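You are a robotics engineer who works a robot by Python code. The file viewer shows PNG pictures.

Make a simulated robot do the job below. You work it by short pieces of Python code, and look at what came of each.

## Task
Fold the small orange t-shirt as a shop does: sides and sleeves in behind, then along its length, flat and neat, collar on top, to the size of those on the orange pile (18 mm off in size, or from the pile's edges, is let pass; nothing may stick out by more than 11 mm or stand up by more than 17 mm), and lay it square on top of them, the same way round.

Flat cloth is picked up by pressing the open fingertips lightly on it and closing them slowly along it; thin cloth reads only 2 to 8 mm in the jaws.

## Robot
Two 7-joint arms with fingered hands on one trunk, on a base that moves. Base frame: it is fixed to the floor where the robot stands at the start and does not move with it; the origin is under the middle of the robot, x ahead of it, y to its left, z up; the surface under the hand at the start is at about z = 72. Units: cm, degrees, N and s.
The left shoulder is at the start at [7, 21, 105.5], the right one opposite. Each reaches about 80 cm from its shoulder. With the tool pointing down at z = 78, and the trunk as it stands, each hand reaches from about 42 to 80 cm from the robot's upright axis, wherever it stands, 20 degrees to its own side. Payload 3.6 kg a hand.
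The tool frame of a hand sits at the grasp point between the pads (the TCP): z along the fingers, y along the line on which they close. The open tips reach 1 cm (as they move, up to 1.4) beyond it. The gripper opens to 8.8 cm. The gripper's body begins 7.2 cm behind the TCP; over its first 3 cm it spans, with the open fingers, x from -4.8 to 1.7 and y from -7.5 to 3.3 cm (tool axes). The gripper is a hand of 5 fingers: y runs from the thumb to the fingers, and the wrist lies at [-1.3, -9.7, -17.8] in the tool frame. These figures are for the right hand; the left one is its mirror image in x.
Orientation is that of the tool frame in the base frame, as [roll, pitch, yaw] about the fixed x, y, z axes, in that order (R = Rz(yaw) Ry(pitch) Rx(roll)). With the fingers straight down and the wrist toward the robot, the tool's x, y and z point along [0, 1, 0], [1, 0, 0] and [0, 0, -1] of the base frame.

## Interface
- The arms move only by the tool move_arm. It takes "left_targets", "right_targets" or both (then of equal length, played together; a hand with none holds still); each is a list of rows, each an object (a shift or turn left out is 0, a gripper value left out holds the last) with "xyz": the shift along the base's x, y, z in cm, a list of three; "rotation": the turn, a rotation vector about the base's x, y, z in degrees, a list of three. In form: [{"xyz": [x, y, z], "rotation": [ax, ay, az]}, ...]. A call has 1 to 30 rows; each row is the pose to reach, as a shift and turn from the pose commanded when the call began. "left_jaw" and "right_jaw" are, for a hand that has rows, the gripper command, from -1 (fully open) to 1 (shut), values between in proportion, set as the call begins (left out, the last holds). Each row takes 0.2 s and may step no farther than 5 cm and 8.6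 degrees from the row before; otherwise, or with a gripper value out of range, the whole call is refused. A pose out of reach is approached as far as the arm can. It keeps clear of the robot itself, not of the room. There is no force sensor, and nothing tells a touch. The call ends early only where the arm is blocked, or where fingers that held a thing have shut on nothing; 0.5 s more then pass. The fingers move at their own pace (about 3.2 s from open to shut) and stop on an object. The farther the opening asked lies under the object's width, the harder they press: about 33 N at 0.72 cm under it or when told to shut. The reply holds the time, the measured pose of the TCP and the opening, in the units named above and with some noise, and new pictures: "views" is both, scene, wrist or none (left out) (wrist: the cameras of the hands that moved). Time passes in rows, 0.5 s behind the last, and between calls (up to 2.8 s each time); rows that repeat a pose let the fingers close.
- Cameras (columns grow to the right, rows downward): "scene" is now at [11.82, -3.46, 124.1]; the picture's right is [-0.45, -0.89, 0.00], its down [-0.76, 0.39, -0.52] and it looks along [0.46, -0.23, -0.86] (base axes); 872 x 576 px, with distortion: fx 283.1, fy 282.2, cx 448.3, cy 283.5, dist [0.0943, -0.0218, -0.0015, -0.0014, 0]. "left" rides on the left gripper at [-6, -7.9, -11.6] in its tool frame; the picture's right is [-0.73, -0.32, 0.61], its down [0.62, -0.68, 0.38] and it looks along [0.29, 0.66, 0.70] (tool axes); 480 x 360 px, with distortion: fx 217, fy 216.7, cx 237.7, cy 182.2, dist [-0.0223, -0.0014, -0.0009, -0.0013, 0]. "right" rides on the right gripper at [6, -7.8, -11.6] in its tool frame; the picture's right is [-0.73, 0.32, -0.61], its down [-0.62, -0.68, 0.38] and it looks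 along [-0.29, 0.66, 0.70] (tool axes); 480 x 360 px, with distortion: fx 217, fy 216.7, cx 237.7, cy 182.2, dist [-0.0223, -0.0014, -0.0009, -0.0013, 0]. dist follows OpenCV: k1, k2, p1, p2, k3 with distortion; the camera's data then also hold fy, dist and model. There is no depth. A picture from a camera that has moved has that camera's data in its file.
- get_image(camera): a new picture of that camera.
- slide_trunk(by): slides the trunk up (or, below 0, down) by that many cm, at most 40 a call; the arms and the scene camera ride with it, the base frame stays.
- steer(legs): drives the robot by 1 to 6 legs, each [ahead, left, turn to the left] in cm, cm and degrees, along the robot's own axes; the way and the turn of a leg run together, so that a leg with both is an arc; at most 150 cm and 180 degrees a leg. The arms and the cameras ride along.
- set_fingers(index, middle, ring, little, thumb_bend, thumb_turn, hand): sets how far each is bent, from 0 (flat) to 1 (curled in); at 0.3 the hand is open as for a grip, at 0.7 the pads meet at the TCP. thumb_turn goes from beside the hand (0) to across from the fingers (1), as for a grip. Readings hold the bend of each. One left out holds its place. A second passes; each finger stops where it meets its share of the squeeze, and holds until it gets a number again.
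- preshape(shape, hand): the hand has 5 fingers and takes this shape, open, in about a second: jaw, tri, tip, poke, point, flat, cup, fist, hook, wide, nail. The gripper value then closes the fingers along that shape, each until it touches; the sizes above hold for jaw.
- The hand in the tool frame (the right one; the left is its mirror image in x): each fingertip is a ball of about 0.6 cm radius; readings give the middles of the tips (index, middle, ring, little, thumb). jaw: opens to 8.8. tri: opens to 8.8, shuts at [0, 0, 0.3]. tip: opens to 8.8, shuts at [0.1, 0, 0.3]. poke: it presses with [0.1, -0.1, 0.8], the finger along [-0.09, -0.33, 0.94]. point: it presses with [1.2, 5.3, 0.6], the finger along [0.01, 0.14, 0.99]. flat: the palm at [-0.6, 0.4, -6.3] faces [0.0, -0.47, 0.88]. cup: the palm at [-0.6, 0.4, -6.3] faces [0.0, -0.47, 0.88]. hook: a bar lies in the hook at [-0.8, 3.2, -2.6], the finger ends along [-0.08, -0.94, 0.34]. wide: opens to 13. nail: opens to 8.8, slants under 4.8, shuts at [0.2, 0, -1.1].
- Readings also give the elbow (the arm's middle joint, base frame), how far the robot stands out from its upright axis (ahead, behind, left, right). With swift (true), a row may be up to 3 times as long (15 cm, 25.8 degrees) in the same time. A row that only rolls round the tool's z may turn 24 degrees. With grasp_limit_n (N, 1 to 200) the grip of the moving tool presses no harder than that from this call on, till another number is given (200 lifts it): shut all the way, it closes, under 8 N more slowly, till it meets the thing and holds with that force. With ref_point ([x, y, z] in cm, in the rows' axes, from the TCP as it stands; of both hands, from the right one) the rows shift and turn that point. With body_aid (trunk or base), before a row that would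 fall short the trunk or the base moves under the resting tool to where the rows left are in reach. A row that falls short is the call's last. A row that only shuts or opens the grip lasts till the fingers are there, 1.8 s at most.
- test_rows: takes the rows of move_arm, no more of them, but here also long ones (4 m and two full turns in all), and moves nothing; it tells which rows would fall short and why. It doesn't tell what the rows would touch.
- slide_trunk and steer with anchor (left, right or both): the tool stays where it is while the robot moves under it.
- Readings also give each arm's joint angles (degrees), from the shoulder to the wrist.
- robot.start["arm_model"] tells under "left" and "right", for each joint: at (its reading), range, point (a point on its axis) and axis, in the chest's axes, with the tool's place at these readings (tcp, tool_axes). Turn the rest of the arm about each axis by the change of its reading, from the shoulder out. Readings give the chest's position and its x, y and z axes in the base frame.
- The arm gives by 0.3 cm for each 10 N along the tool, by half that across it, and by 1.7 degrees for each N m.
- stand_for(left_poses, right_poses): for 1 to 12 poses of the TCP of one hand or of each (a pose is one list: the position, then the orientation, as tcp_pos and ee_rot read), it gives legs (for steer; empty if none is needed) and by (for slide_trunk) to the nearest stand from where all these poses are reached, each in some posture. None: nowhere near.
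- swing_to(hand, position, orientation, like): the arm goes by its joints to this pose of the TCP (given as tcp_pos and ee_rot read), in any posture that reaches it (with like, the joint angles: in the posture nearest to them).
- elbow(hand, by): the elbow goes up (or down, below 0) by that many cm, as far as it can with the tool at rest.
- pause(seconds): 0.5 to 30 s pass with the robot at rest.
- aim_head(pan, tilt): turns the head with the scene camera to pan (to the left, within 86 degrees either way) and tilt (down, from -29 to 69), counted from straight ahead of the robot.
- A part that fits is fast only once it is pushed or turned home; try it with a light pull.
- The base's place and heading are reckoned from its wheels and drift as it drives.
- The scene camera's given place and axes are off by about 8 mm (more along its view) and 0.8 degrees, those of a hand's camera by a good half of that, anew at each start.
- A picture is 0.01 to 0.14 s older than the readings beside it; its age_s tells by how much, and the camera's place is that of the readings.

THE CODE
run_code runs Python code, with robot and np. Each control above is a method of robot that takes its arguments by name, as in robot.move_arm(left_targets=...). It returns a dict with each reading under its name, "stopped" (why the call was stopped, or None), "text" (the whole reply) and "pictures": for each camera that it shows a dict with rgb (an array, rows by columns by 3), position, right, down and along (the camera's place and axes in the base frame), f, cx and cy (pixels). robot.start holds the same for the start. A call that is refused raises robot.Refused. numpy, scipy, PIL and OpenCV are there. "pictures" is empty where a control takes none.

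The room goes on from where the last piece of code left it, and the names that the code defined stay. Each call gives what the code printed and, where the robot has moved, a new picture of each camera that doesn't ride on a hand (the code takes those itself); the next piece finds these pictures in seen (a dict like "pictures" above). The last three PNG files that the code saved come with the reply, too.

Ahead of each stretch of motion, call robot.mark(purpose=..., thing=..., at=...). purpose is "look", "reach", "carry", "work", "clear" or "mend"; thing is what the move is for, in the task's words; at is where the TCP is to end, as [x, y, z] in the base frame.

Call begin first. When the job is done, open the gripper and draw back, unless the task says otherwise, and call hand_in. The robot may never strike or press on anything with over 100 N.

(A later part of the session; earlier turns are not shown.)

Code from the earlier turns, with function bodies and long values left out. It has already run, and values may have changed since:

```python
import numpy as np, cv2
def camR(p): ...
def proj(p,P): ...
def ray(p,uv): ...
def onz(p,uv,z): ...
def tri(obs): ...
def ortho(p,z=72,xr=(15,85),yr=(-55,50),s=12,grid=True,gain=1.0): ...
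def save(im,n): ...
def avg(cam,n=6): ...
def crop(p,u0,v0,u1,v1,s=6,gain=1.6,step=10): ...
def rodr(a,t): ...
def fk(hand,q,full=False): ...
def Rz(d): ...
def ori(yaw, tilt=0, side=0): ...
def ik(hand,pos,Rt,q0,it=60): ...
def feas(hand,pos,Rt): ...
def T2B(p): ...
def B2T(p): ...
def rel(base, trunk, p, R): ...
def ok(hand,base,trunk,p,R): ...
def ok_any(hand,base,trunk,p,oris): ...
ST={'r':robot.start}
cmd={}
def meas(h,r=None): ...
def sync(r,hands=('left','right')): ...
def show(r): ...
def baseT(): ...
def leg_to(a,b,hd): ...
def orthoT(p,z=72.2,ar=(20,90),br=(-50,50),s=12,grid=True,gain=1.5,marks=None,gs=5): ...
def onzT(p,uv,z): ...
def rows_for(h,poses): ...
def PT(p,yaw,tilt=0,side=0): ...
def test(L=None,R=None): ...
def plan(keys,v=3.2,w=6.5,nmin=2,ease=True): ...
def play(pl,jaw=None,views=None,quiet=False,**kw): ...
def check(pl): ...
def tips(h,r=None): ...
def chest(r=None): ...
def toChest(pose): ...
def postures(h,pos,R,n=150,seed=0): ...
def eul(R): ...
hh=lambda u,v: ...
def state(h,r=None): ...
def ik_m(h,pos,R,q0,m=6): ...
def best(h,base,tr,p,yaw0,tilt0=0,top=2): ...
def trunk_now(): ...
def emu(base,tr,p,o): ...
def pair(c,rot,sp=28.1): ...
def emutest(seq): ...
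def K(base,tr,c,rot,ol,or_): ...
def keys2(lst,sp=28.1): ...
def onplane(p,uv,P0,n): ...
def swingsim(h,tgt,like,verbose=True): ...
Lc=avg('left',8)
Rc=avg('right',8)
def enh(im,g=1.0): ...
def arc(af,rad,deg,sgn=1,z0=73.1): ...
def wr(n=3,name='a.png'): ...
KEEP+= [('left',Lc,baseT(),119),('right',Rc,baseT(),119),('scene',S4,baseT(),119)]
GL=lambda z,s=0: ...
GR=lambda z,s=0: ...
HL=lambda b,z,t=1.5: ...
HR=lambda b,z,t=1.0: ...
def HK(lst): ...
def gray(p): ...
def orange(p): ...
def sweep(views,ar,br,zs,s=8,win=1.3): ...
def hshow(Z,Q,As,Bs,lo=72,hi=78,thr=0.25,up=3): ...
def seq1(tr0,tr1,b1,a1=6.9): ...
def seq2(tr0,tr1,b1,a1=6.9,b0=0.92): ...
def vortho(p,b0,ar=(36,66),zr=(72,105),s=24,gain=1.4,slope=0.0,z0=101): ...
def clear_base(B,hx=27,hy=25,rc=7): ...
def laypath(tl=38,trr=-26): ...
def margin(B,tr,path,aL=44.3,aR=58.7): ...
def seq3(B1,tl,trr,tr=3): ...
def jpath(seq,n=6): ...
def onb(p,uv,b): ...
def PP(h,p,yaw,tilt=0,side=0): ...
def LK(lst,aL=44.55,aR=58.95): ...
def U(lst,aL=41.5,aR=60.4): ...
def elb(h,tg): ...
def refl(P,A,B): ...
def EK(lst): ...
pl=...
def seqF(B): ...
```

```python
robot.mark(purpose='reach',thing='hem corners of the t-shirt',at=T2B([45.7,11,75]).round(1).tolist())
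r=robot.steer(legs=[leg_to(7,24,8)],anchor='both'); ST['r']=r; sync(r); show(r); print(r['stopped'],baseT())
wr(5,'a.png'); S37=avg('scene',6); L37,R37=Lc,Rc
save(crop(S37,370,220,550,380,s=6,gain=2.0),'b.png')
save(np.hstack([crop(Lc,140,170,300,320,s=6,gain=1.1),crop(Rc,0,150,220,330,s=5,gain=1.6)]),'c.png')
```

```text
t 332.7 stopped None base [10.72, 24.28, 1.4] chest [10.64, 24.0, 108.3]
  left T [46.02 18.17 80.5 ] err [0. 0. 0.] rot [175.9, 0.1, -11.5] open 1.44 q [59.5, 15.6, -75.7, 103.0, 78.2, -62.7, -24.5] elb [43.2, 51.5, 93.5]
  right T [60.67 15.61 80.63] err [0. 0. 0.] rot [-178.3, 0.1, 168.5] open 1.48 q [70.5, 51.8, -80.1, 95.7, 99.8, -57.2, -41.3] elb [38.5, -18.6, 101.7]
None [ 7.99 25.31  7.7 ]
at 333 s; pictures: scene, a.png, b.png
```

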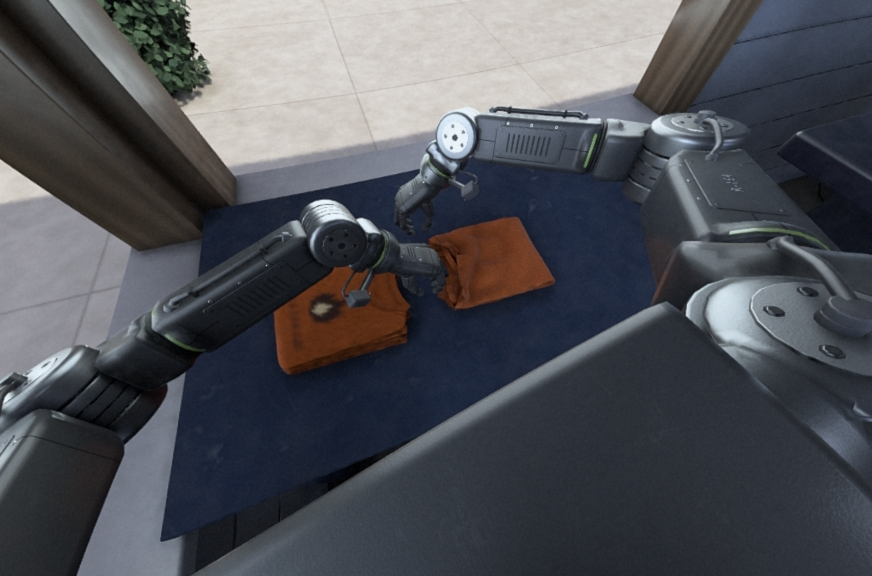

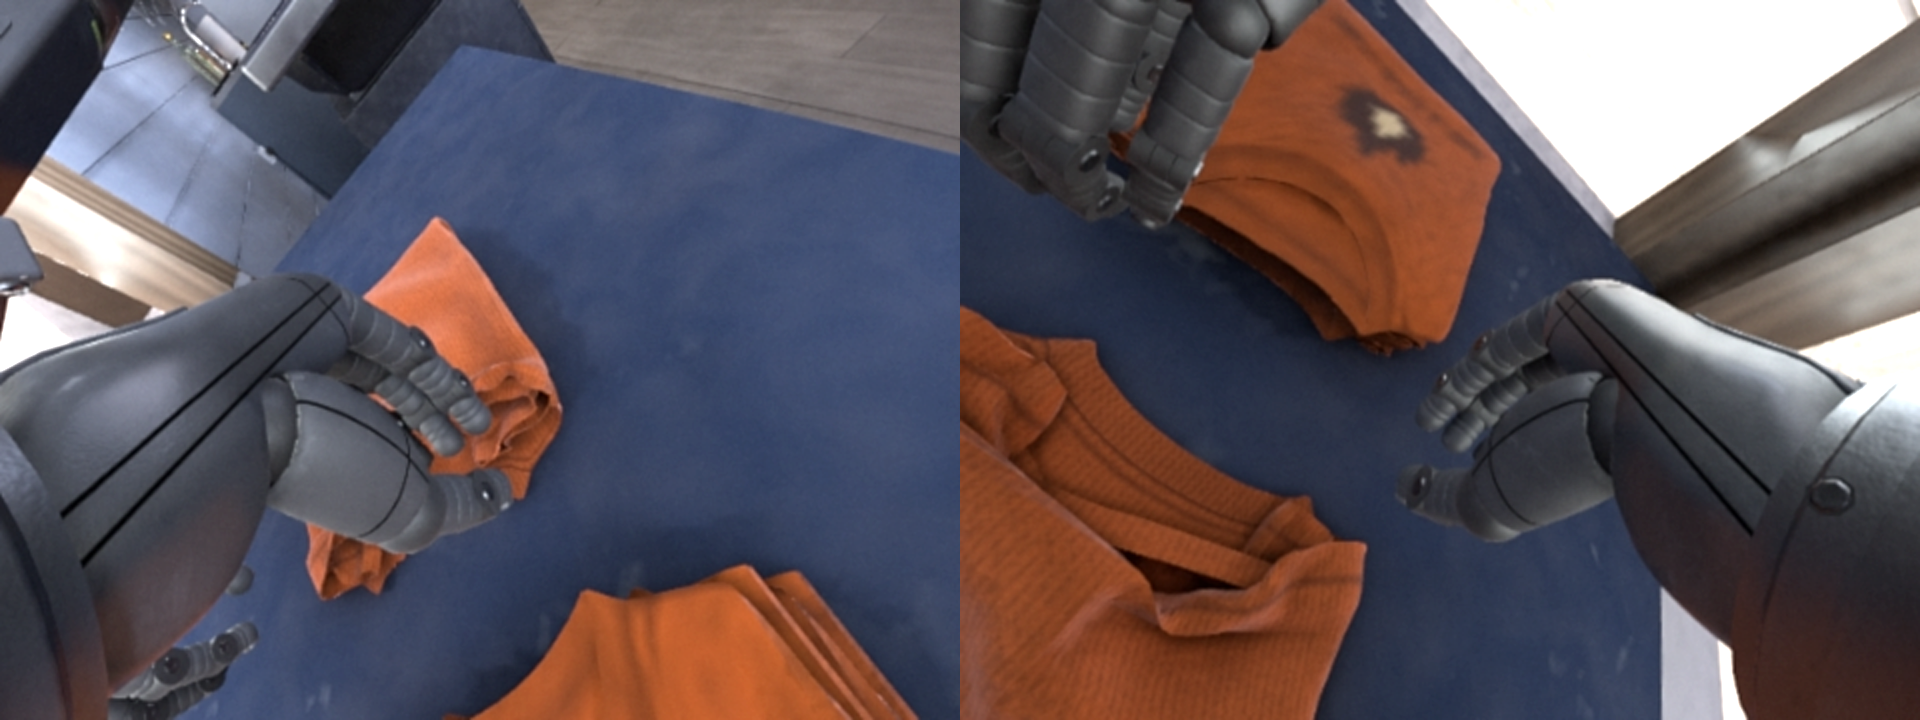

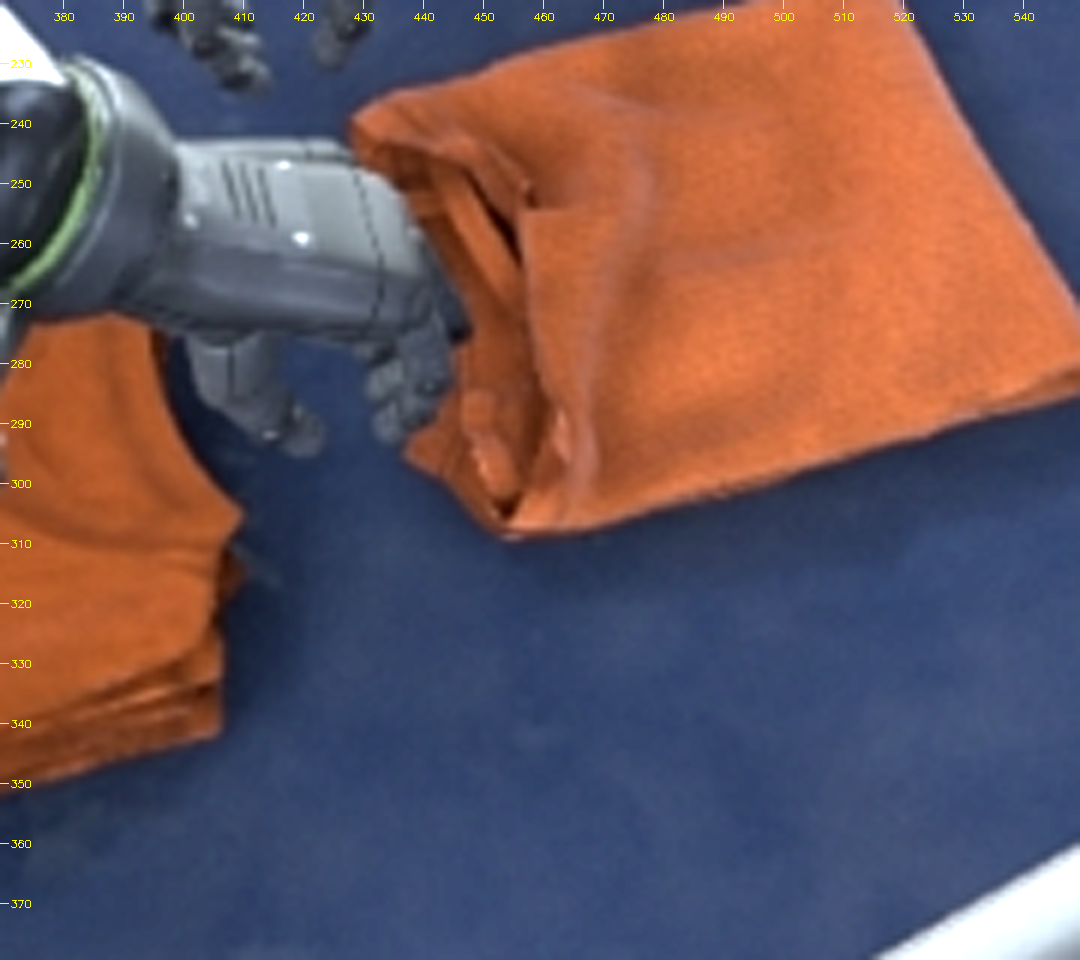

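```python
save(crop(L37,215,165,295,255,s=11,gain=1.15),'g.png')
save(np.hstack([crop(L37,145,250,215,310,s=12,gain=1.15),crop(R37,90,240,210,320,s=9,gain=1.7)]),'h.png')
for nm,o in [('far hem corner',[(S37,(428,240)),(R37,(202,271))]),('far hem corner L',[(L37,(161,299)),(R37,(202,271))]),('curl',[(S37,(457,251)),(R37,(100,312))]),('near collar tip',[(S37,(437,296)),(L37,(259,248)),(R37,(66,169))]),('near flap corner',[(S37,(447,286)),(R37,(52,203))]),('near lip',[(S37,(463,290)),(L37,(254,187))]),('near side',[(S37,(453,307)),(L37,(279,198))])]:
    X,e=tri(o); print(nm,B2T(X),e)
save(np.hstack([orthoT(p,z=72.4,ar=(38,68),br=(0,20),s=30,gain=g) for p,g in ((L37,1.2),(R37,1.5),(S37,1.8))]),'i.png')
```

```text
far hem corner [62.63 13.48 74.5 ] [0.01, 0.01]
far hem corner L [62.78 13.58 74.37] [0.11, 0.11]
curl [56.76  8.35 75.29] [0.02, 0.02]
near collar tip [48.98 15.91 72.46] [0.34, 0.22, 0.26]
near flap corner [50.16 13.17 72.81] [0.13, 0.13]
near lip [45.88 10.97 75.37] [0.7, 0.7]
near side [44.05 13.83 74.19] [0.08, 0.08]
at 333 s; pictures: g.png, h.png, i.png
```

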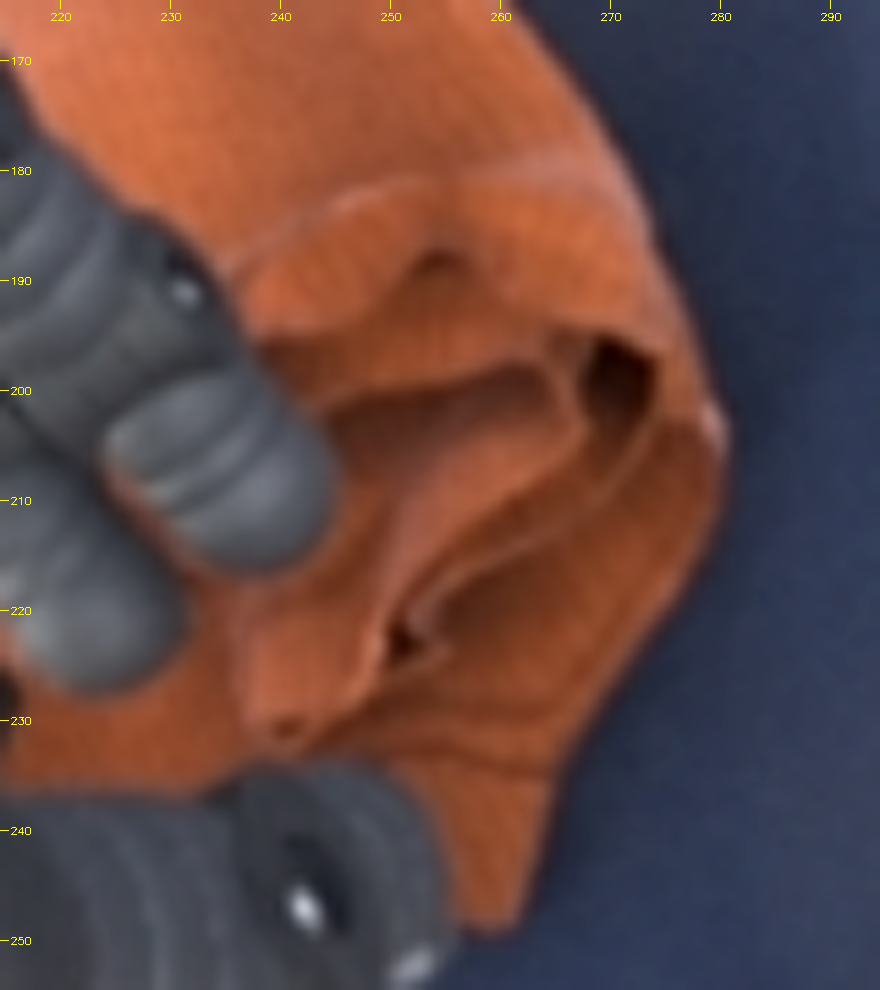

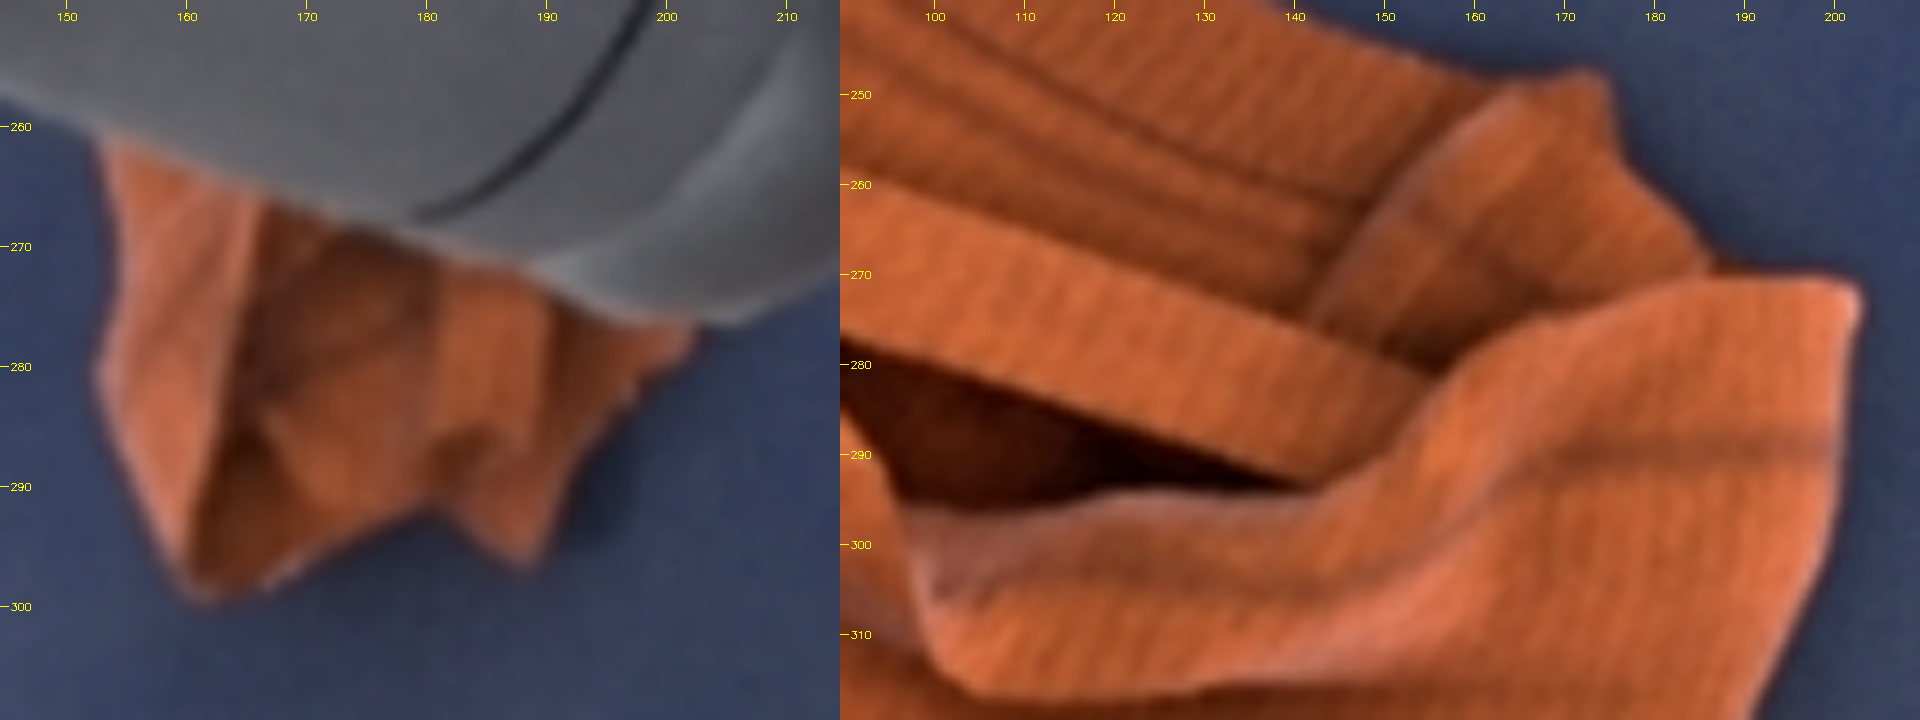

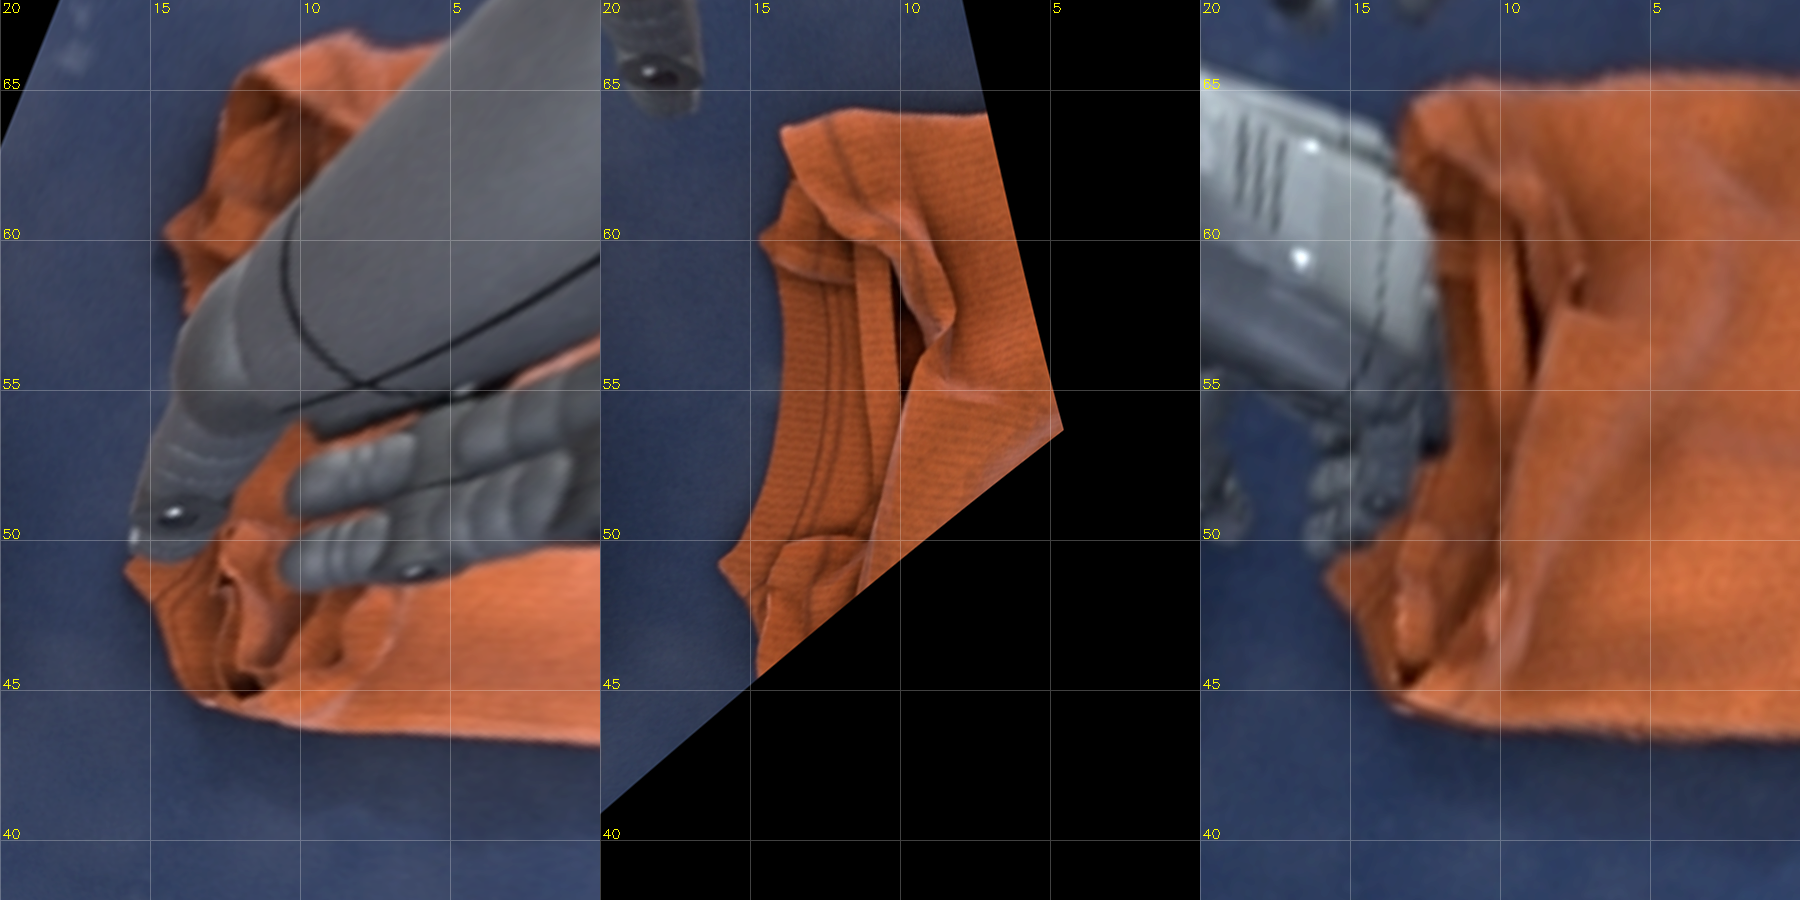

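```python
import inspect
show(ST['r'])
for h in ('left','right'): print(h, tips(h).round(2))
S38=avg('scene',6); wr(4,'w38.png'); L38,R38=Lc,Rc
save(orthoT(S38,73.2,(36,70),(-14,52),s=18),'s38.png')
save(np.hstack([cv2.resize(L38['rgb'],None,fx=2,fy=2,interpolation=cv2.INTER_CUBIC),cv2.resize(R38['rgb'],None,fx=2,fy=2,interpolation=cv2.INTER_CUBIC)]),'w38b.png')
```

```text
t 332.7 stopped None base [10.72, 24.28, 1.4] chest [10.64, 24.0, 108.3]
  left T [46.02 18.17 80.5 ] err [0. 0. 0.] rot [175.9, 0.1, -11.5] open 1.44 q [59.5, 15.6, -75.7, 103.0, 78.2, -62.7, -24.5] elb [43.2, 51.5, 93.5]
  right T [60.67 15.61 80.63] err [0. 0. 0.] rot [-178.3, 0.1, 168.5] open 1.48 q [70.5, 51.8, -80.1, 95.7, 99.8, -57.2, -41.3] elb [38.5, -18.6, 101.7]
left [[45.4  16.88 80.31]
 [46.81 16.88 80.34]
 [48.24 16.72 80.61]
 [49.51 16.46 81.58]
 [46.11 19.57 80.11]]
right [[60.25 16.89 80.27]
 [61.71 16.86 80.22]
 [63.11 16.83 80.58]
 [64.4  16.82 81.58]
 [60.46 14.13 80.47]]
at 333 s; pictures: w38.png, s38.png, w38b.png
```

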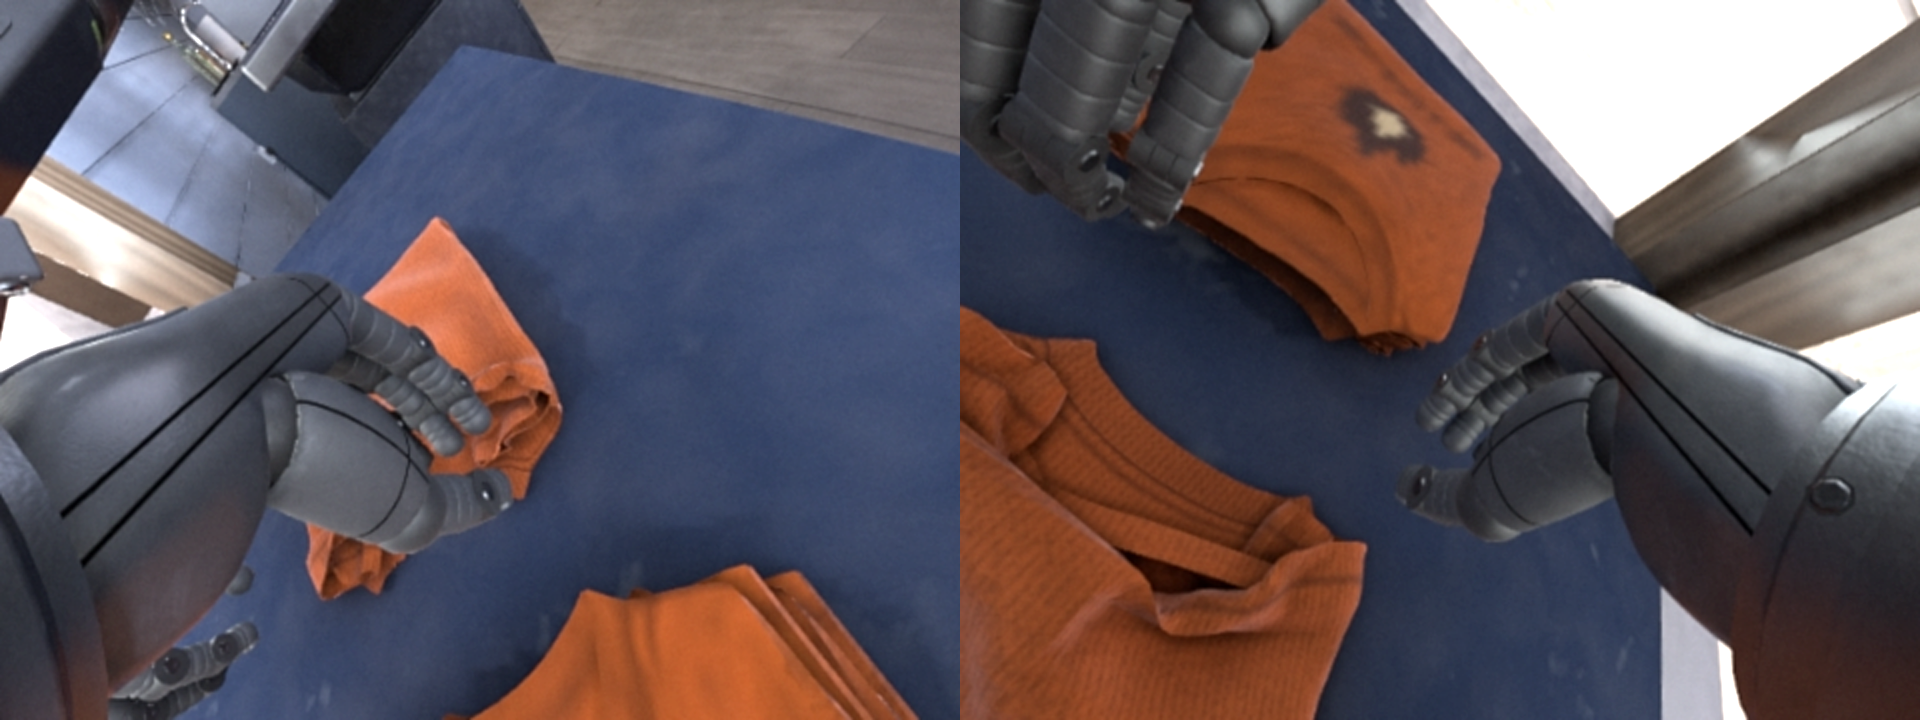

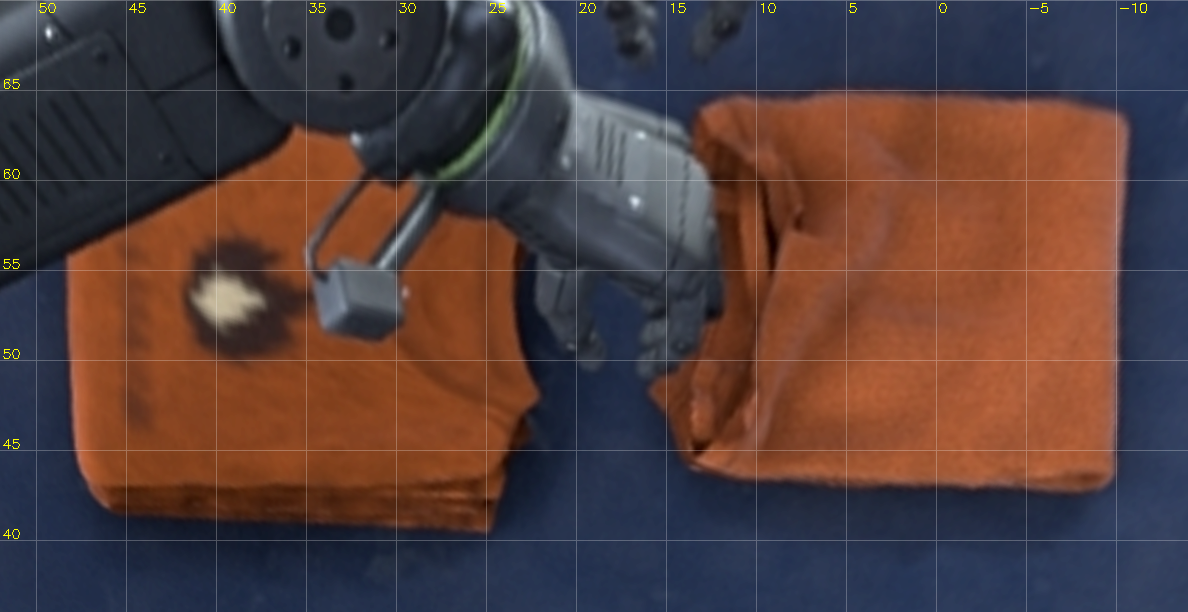

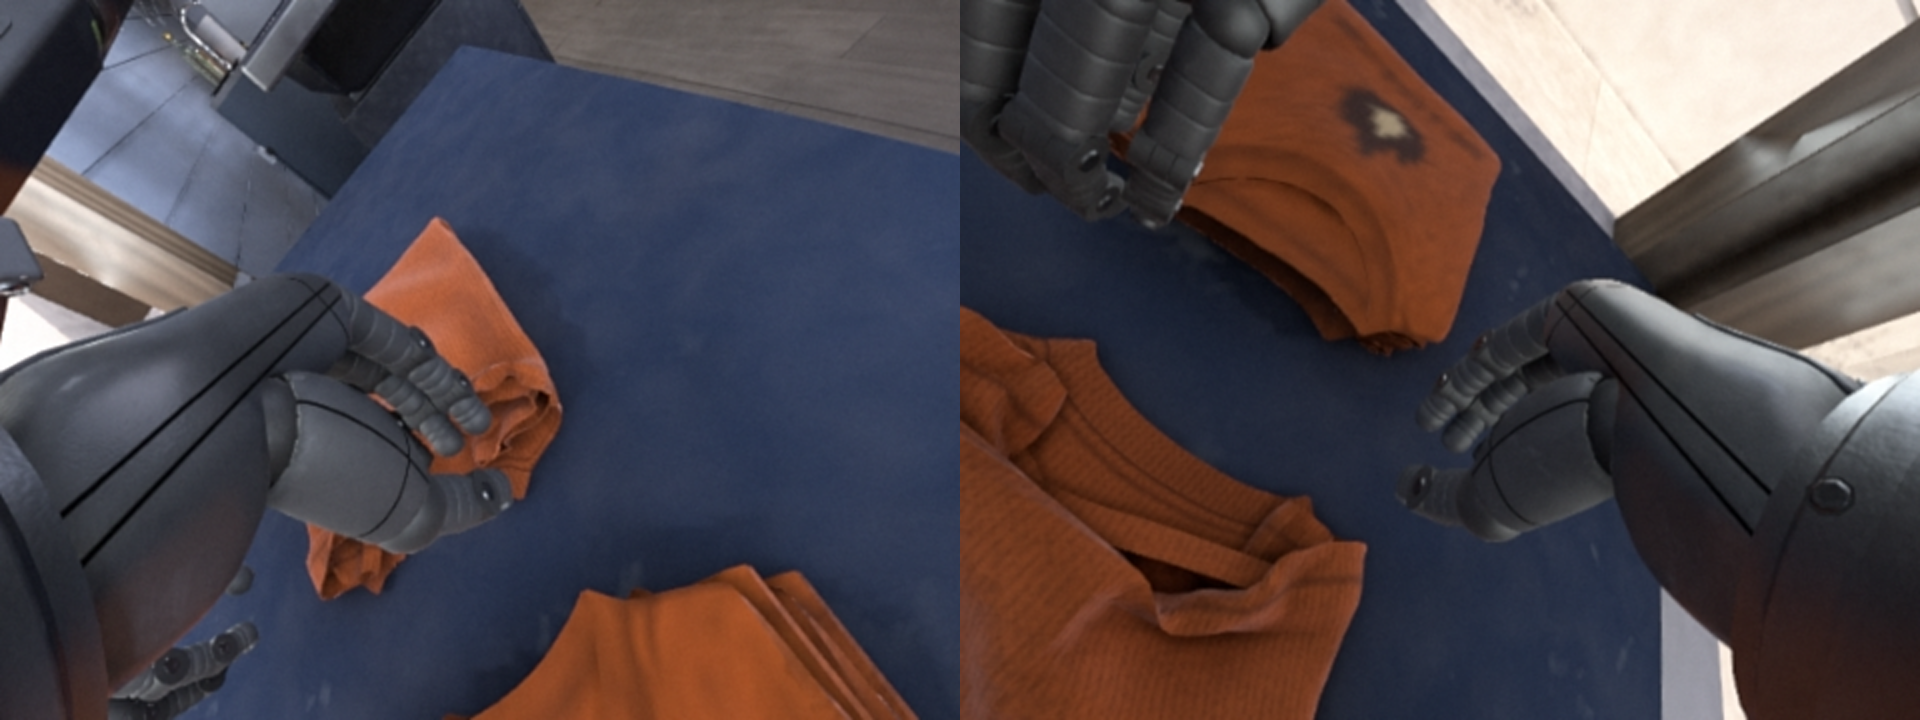

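```python
save(crop(L38,205,160,295,260,s=10,gain=1.7),'c38l.png')
save(crop(R38,0,150,220,340,s=6,gain=1.9),'c38r.png')
save(crop(L38,140,245,220,310,s=12,gain=1.9),'c38l2.png')
for p in (L38,R38,S38): print(B2T(p['position']).round(1), B2T(p['along']).round(2))
```

```text
[40.9 27.4 91.6] [ 0.22 -0.73 -0.65]
[54.1  8.7 92.5] [ 0.35  0.61 -0.71]
[ 19.9  23.3 127. ] [ 0.49 -0.17 -0.86]
at 333 s; pictures: c38l.png, c38r.png, c38l2.png
```

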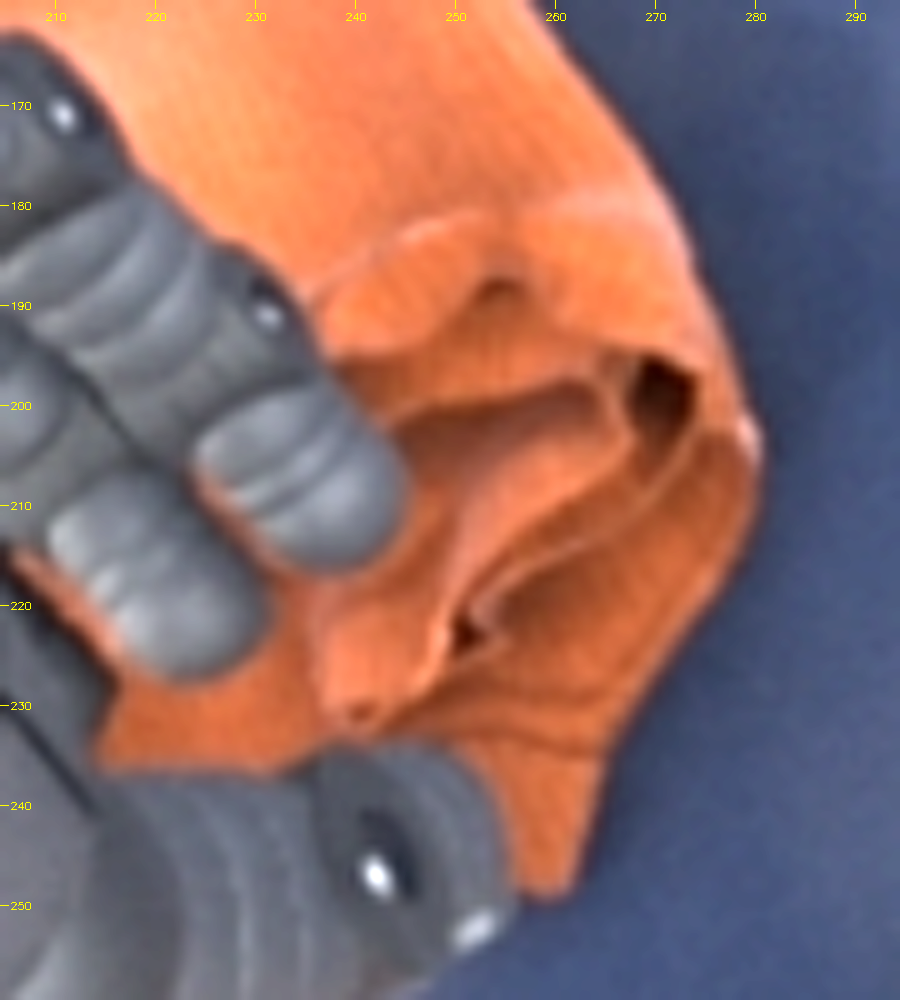

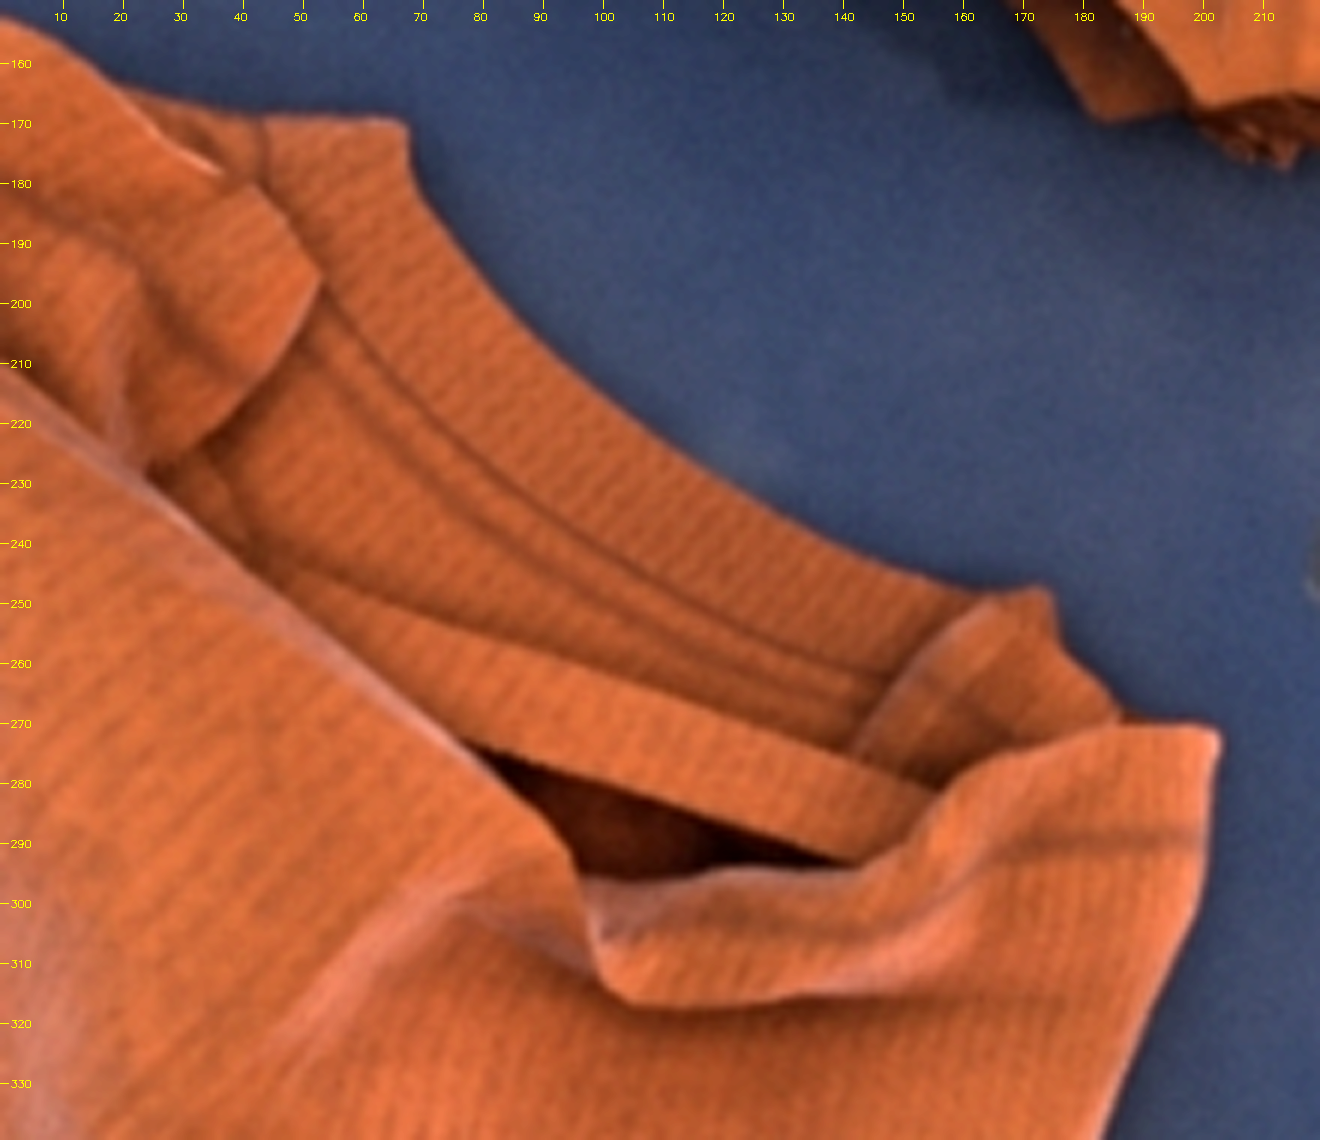

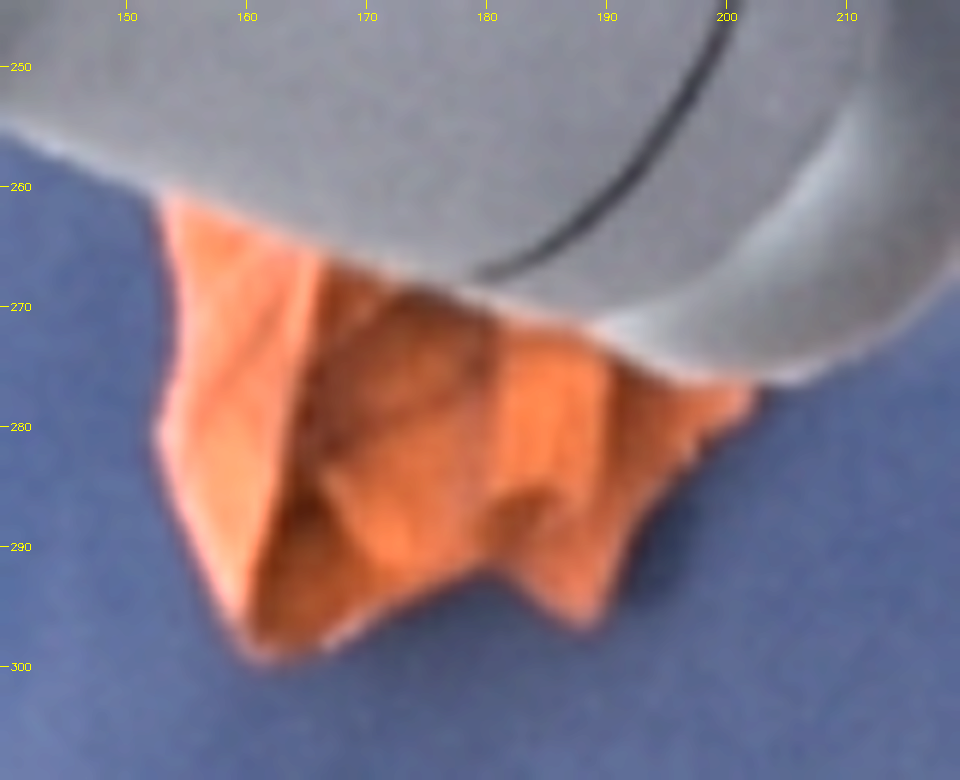

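```python
ptsL={'front edge mid':(243,194),'arch':(255,188),'front edge side':(268,194),'side loop':(275,200),'back edge':(245,201),'back fold':(263,198),'flap edge':(260,213),'flap tip':(241,232),'ridge':(250,181),'shoulder corner':(280,205),'collar tip':(260,249)}
for k,uv in ptsL.items():
    print('%-16s'%k,[tuple(onzT(L38,uv,z)[0][:2].round(1)) for z in (72.3,73.5,74.5,75.5)])
ptsR={'far corner':(202,272),'edge1':(185,271),'edge2':(160,280),'edge3':(143,294),'curl':(100,312),'back edge':(155,282),'back edge2':(100,260),'flap corner':(165,250),'flap base':(142,275),'collar tip':(174,248),'near flap tip':(53,195),'near collar':(67,170)}
for k,uv in ptsR.items():
    print('%-16s'%k,[tuple(onzT(R38,uv,z)[0][:2].round(1)) for z in (72.3,73.5,74.5,75.5)])
print([(k[0],k[3]) for k in KEEP[-12:]])
save(crop(S38,400,180,560,340,s=6,gain=1.7),'c38s.png')
```

```text
front edge mid   [(np.float64(47.8), np.float64(8.1)), (np.float64(47.3), np.float64(9.3)), (np.float64(47.0), np.float64(10.3)), (np.float64(46.6), np.float64(11.3))]
arch             [(np.float64(46.0), np.float64(8.8)), (np.float64(45.7), np.float64(9.9)), (np.float64(45.4), np.float64(10.9)), (np.float64(45.1), np.float64(11.8))]
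front edge side  [(np.float64(45.1), np.float64(10.9)), (np.float64(44.8), np.float64(11.9)), (np.float64(44.6), np.float64(12.8)), (np.float64(44.4), np.float64(13.6))]
side loop        [(np.float64(44.8), np.float64(12.3)), (np.float64(44.6), np.float64(13.2)), (np.float64(44.4), np.float64(14.0)), (np.float64(44.2), np.float64(14.8))]
back edge        [(np.float64(48.0), np.float64(9.2)), (np.float64(47.6), np.float64(10.4)), (np.float64(47.2), np.float64(11.3)), (np.float64(46.8), np.float64(12.2))]
back fold        [(np.float64(45.8), np.float64(10.9)), (np.float64(45.5), np.float64(11.9)), (np.float64(45.3), np.float64(12.7)), (np.float64(45.0), np.float64(13.6))]
flap edge        [(np.float64(47.1), np.float64(12.2)), (np.float64(46.7), np.float64(13.2)), (np.float64(46.4), np.float64(13.9)), (np.float64(46.1), np.float64(14.7))]
flap tip         [(np.float64(50.3), np.float64(12.4)), (np.float64(49.7), np.float64(13.4)), (np.float64(49.3), np.float64(14.1)), (np.float64(48.8), np.float64(14.9))]
ridge            [(np.float64(46.0), np.float64(7.2)), (np.float64(45.7), np.float64(8.5)), (np.float64(45.4), np.float64(9.5)), (np.float64(45.2), np.float64(10.6))]
shoulder corner  [(np.float64(44.7), np.float64(13.2)), (np.float64(44.4), np.float64(14.1)), (np.float64(44.2), np.float64(14.8)), (np.float64(44.1), np.float64(15.6))]
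collar tip       [(np.float64(49.2), np.float64(15.8)), (np.float64(48.7), np.float64(16.5)), (np.float64(48.2), np.float64(17.1)), (np.float64(47.8), np.float64(17.7))]
far corner       [(np.float64(63.7), np.float64(14.0)), (np.float64(63.1), np.float64(13.7)), (np.float64(62.6), np.float64(13.4)), (np.float64(62.2), np.float64(13.1))]
edge1            [(np.float64(62.0), np.float64(13.4)), (np.float64(61.6), np.float64(13.1)), (np.float64(61.2), np.float64(12.9)), (np.float64(60.8), np.float64(12.6))]
edge2            [(np.float64(60.2), np.float64(11.8)), (np.float64(59.9), np.float64(11.6)), (np.float64(59.6), np.float64(11.5)), (np.float64(59.3), np.float64(11.3))]
edge3            [(np.float64(59.5), np.float64(10.4)), (np.float64(59.1), np.float64(10.3)), (np.float64(58.9), np.float64(10.2)), (np.float64(58.6), np.float64(10.1))]
curl             [(np.float64(57.2), np.float64(8.3)), (np.float64(57.0), np.float64(8.3)), (np.float64(56.9), np.float64(8.3)), (np.float64(56.7), np.float64(8.4))]
back edge        [(np.float64(59.9), np.float64(11.5)), (np.float64(59.6), np.float64(11.4)), (np.float64(59.3), np.float64(11.2)), (np.float64(59.0), np.float64(11.1))]
back edge2       [(np.float64(55.2), np.float64(11.3)), (np.float64(55.2), np.float64(11.2)), (np.float64(55.1), np.float64(11.0)), (np.float64(55.1), np.float64(10.9))]
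flap corner      [(np.float64(59.4), np.float64(14.2)), (np.float64(59.1), np.float64(13.9)), (np.float64(58.8), np.float64(13.6)), (np.float64(58.6), np.float64(13.3))]
flap base        [(np.float64(58.7), np.float64(11.6)), (np.float64(58.4), np.float64(11.4)), (np.float64(58.2), np.float64(11.3)), (np.float64(57.9), np.float64(11.1))]
collar tip       [(np.float64(60.1), np.float64(14.7)), (np.float64(59.7), np.float64(14.4)), (np.float64(59.5), np.float64(14.1)), (np.float64(59.2), np.float64(13.8))]
near flap tip    [(np.float64(49.8), np.float64(13.9)), (np.float64(50.0), np.float64(13.6)), (np.float64(50.3), np.float64(13.4)), (np.float64(50.5), np.float64(13.1))]
near collar      [(np.float64(49.2), np.float64(16.1)), (np.float64(49.5), np.float64(15.7)), (np.float64(49.8), np.float64(15.3)), (np.float64(50.0), np.float64(15.0))]
[('left', 314.4), ('right', 314.4), ('left', 319.0), ('right', 319.0), ('left', 322.1), ('right', 322.1), ('left', 326.0), ('right', 326.0), ('left', 332.7), ('right', 332.7), ('left', 332.7), ('right', 332.7)]
at 333 s; pictures: c38s.png
```

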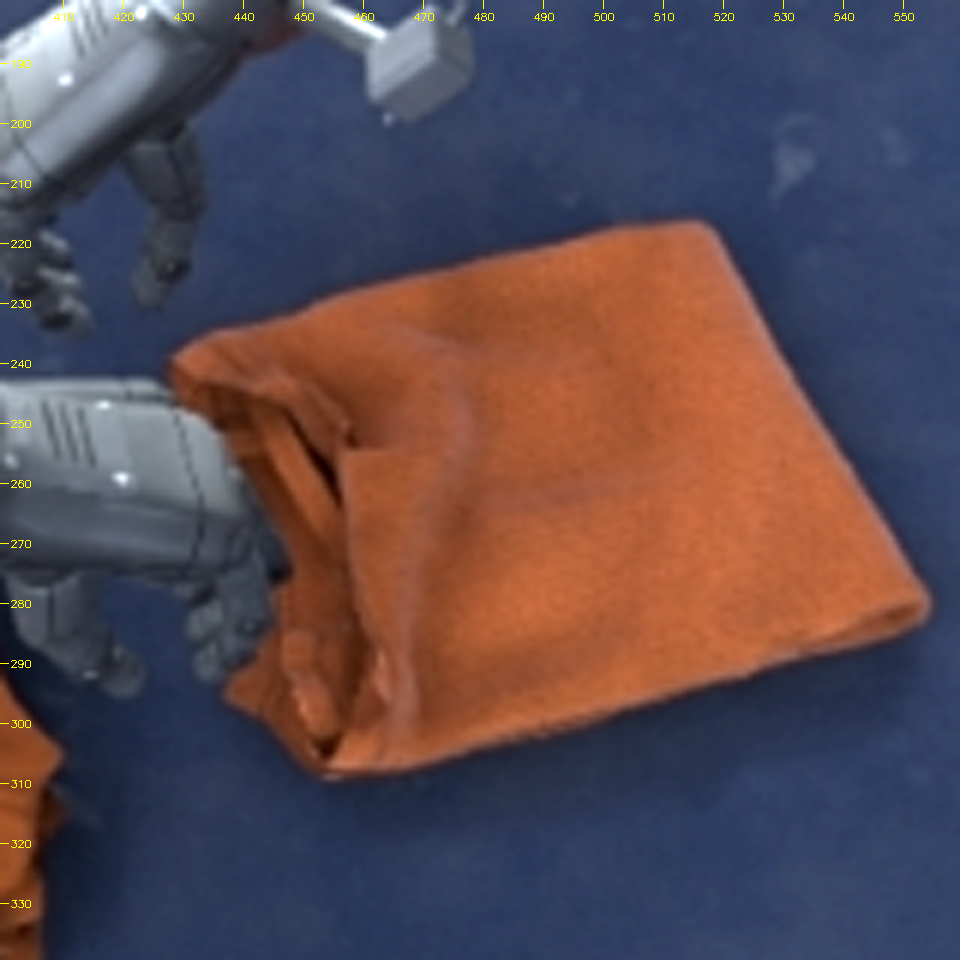

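```python
np.set_printoptions(legacy='1.25') if hasattr(np,'set_printoptions') and int(np.__version__[0])>=2 else None
XL=[46.2,11.0,74.8]; XR=[61.4,12.3,73.9]
robot.mark(purpose='reach',thing='hem corners of the small orange t-shirt',at=list(T2B(XL)))
keys={'left':[PP('left',[46.2,12.0,78.3],-95,7),PP('left',XL,-95,10)],
      'right':[PP('right',[61.3,12.7,77.6],85,-7),PP('right',XR,85,-10)]}
pl=plan(keys,v=1.6)
if check(pl):
    r=play(pl,jaw=0.3)
    for h in pl: print(h,tips(h).round(2)[[0,1,2,4]].tolist(),state(h))
    wr(3,'w39.png'); L39,R39=Lc,Rc
    save(np.hstack([crop(L39,180,150,330,290,s=6,gain=1.7),crop(R39,150,150,300,290,s=6,gain=1.9)]),'c39.png')
```

```text
9 rows: ['every row is in reach']
t 335.6 stopped None base [10.72, 24.28, 1.4] chest [10.66, 24.01, 108.3]
  left T [46.25 11.37 75.1 ] err [0.05 0.17 0.03] rot [170.2, 0.1, -11.4] open 3.09 q [52.6, 5.9, -78.3, 89.6, 74.9, -53.6, -31.4] elb [41.7, 46.2, 90.1]
  right T [61.46 12.62 74.2 ] err [0.08 0.26 0.  ] rot [-169.9, 0.1, 168.5] open 3.02 q [67.0, 48.9, -83.4, 88.8, 93.4, -58.1, -43.7] elb [39.0, -17.5, 99.9]
left [[45.58, 9.24, 75.12], [46.95, 9.2, 75.22], [48.28, 9.12, 75.39], [46.43, 13.51, 74.52]] dz 0.03 tipz [75.12 75.22 75.39 74.52] bend [0.56, 0.56, 0.56, 0.56, 0.57, 1.0] rot [170.2, 0.1, -11.4]
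right [[61.11, 14.69, 73.59], [62.56, 14.61, 73.53], [63.94, 14.59, 73.76], [61.25, 10.4, 74.4]] dz 0.00 tipz [73.59 73.53 73.76 74.4 ] bend [0.56, 0.56, 0.56, 0.56, 0.57, 1.0] rot [-169.9, 0.1, 168.5]
at 336 s; pictures: scene, w39.png, c39.png
```

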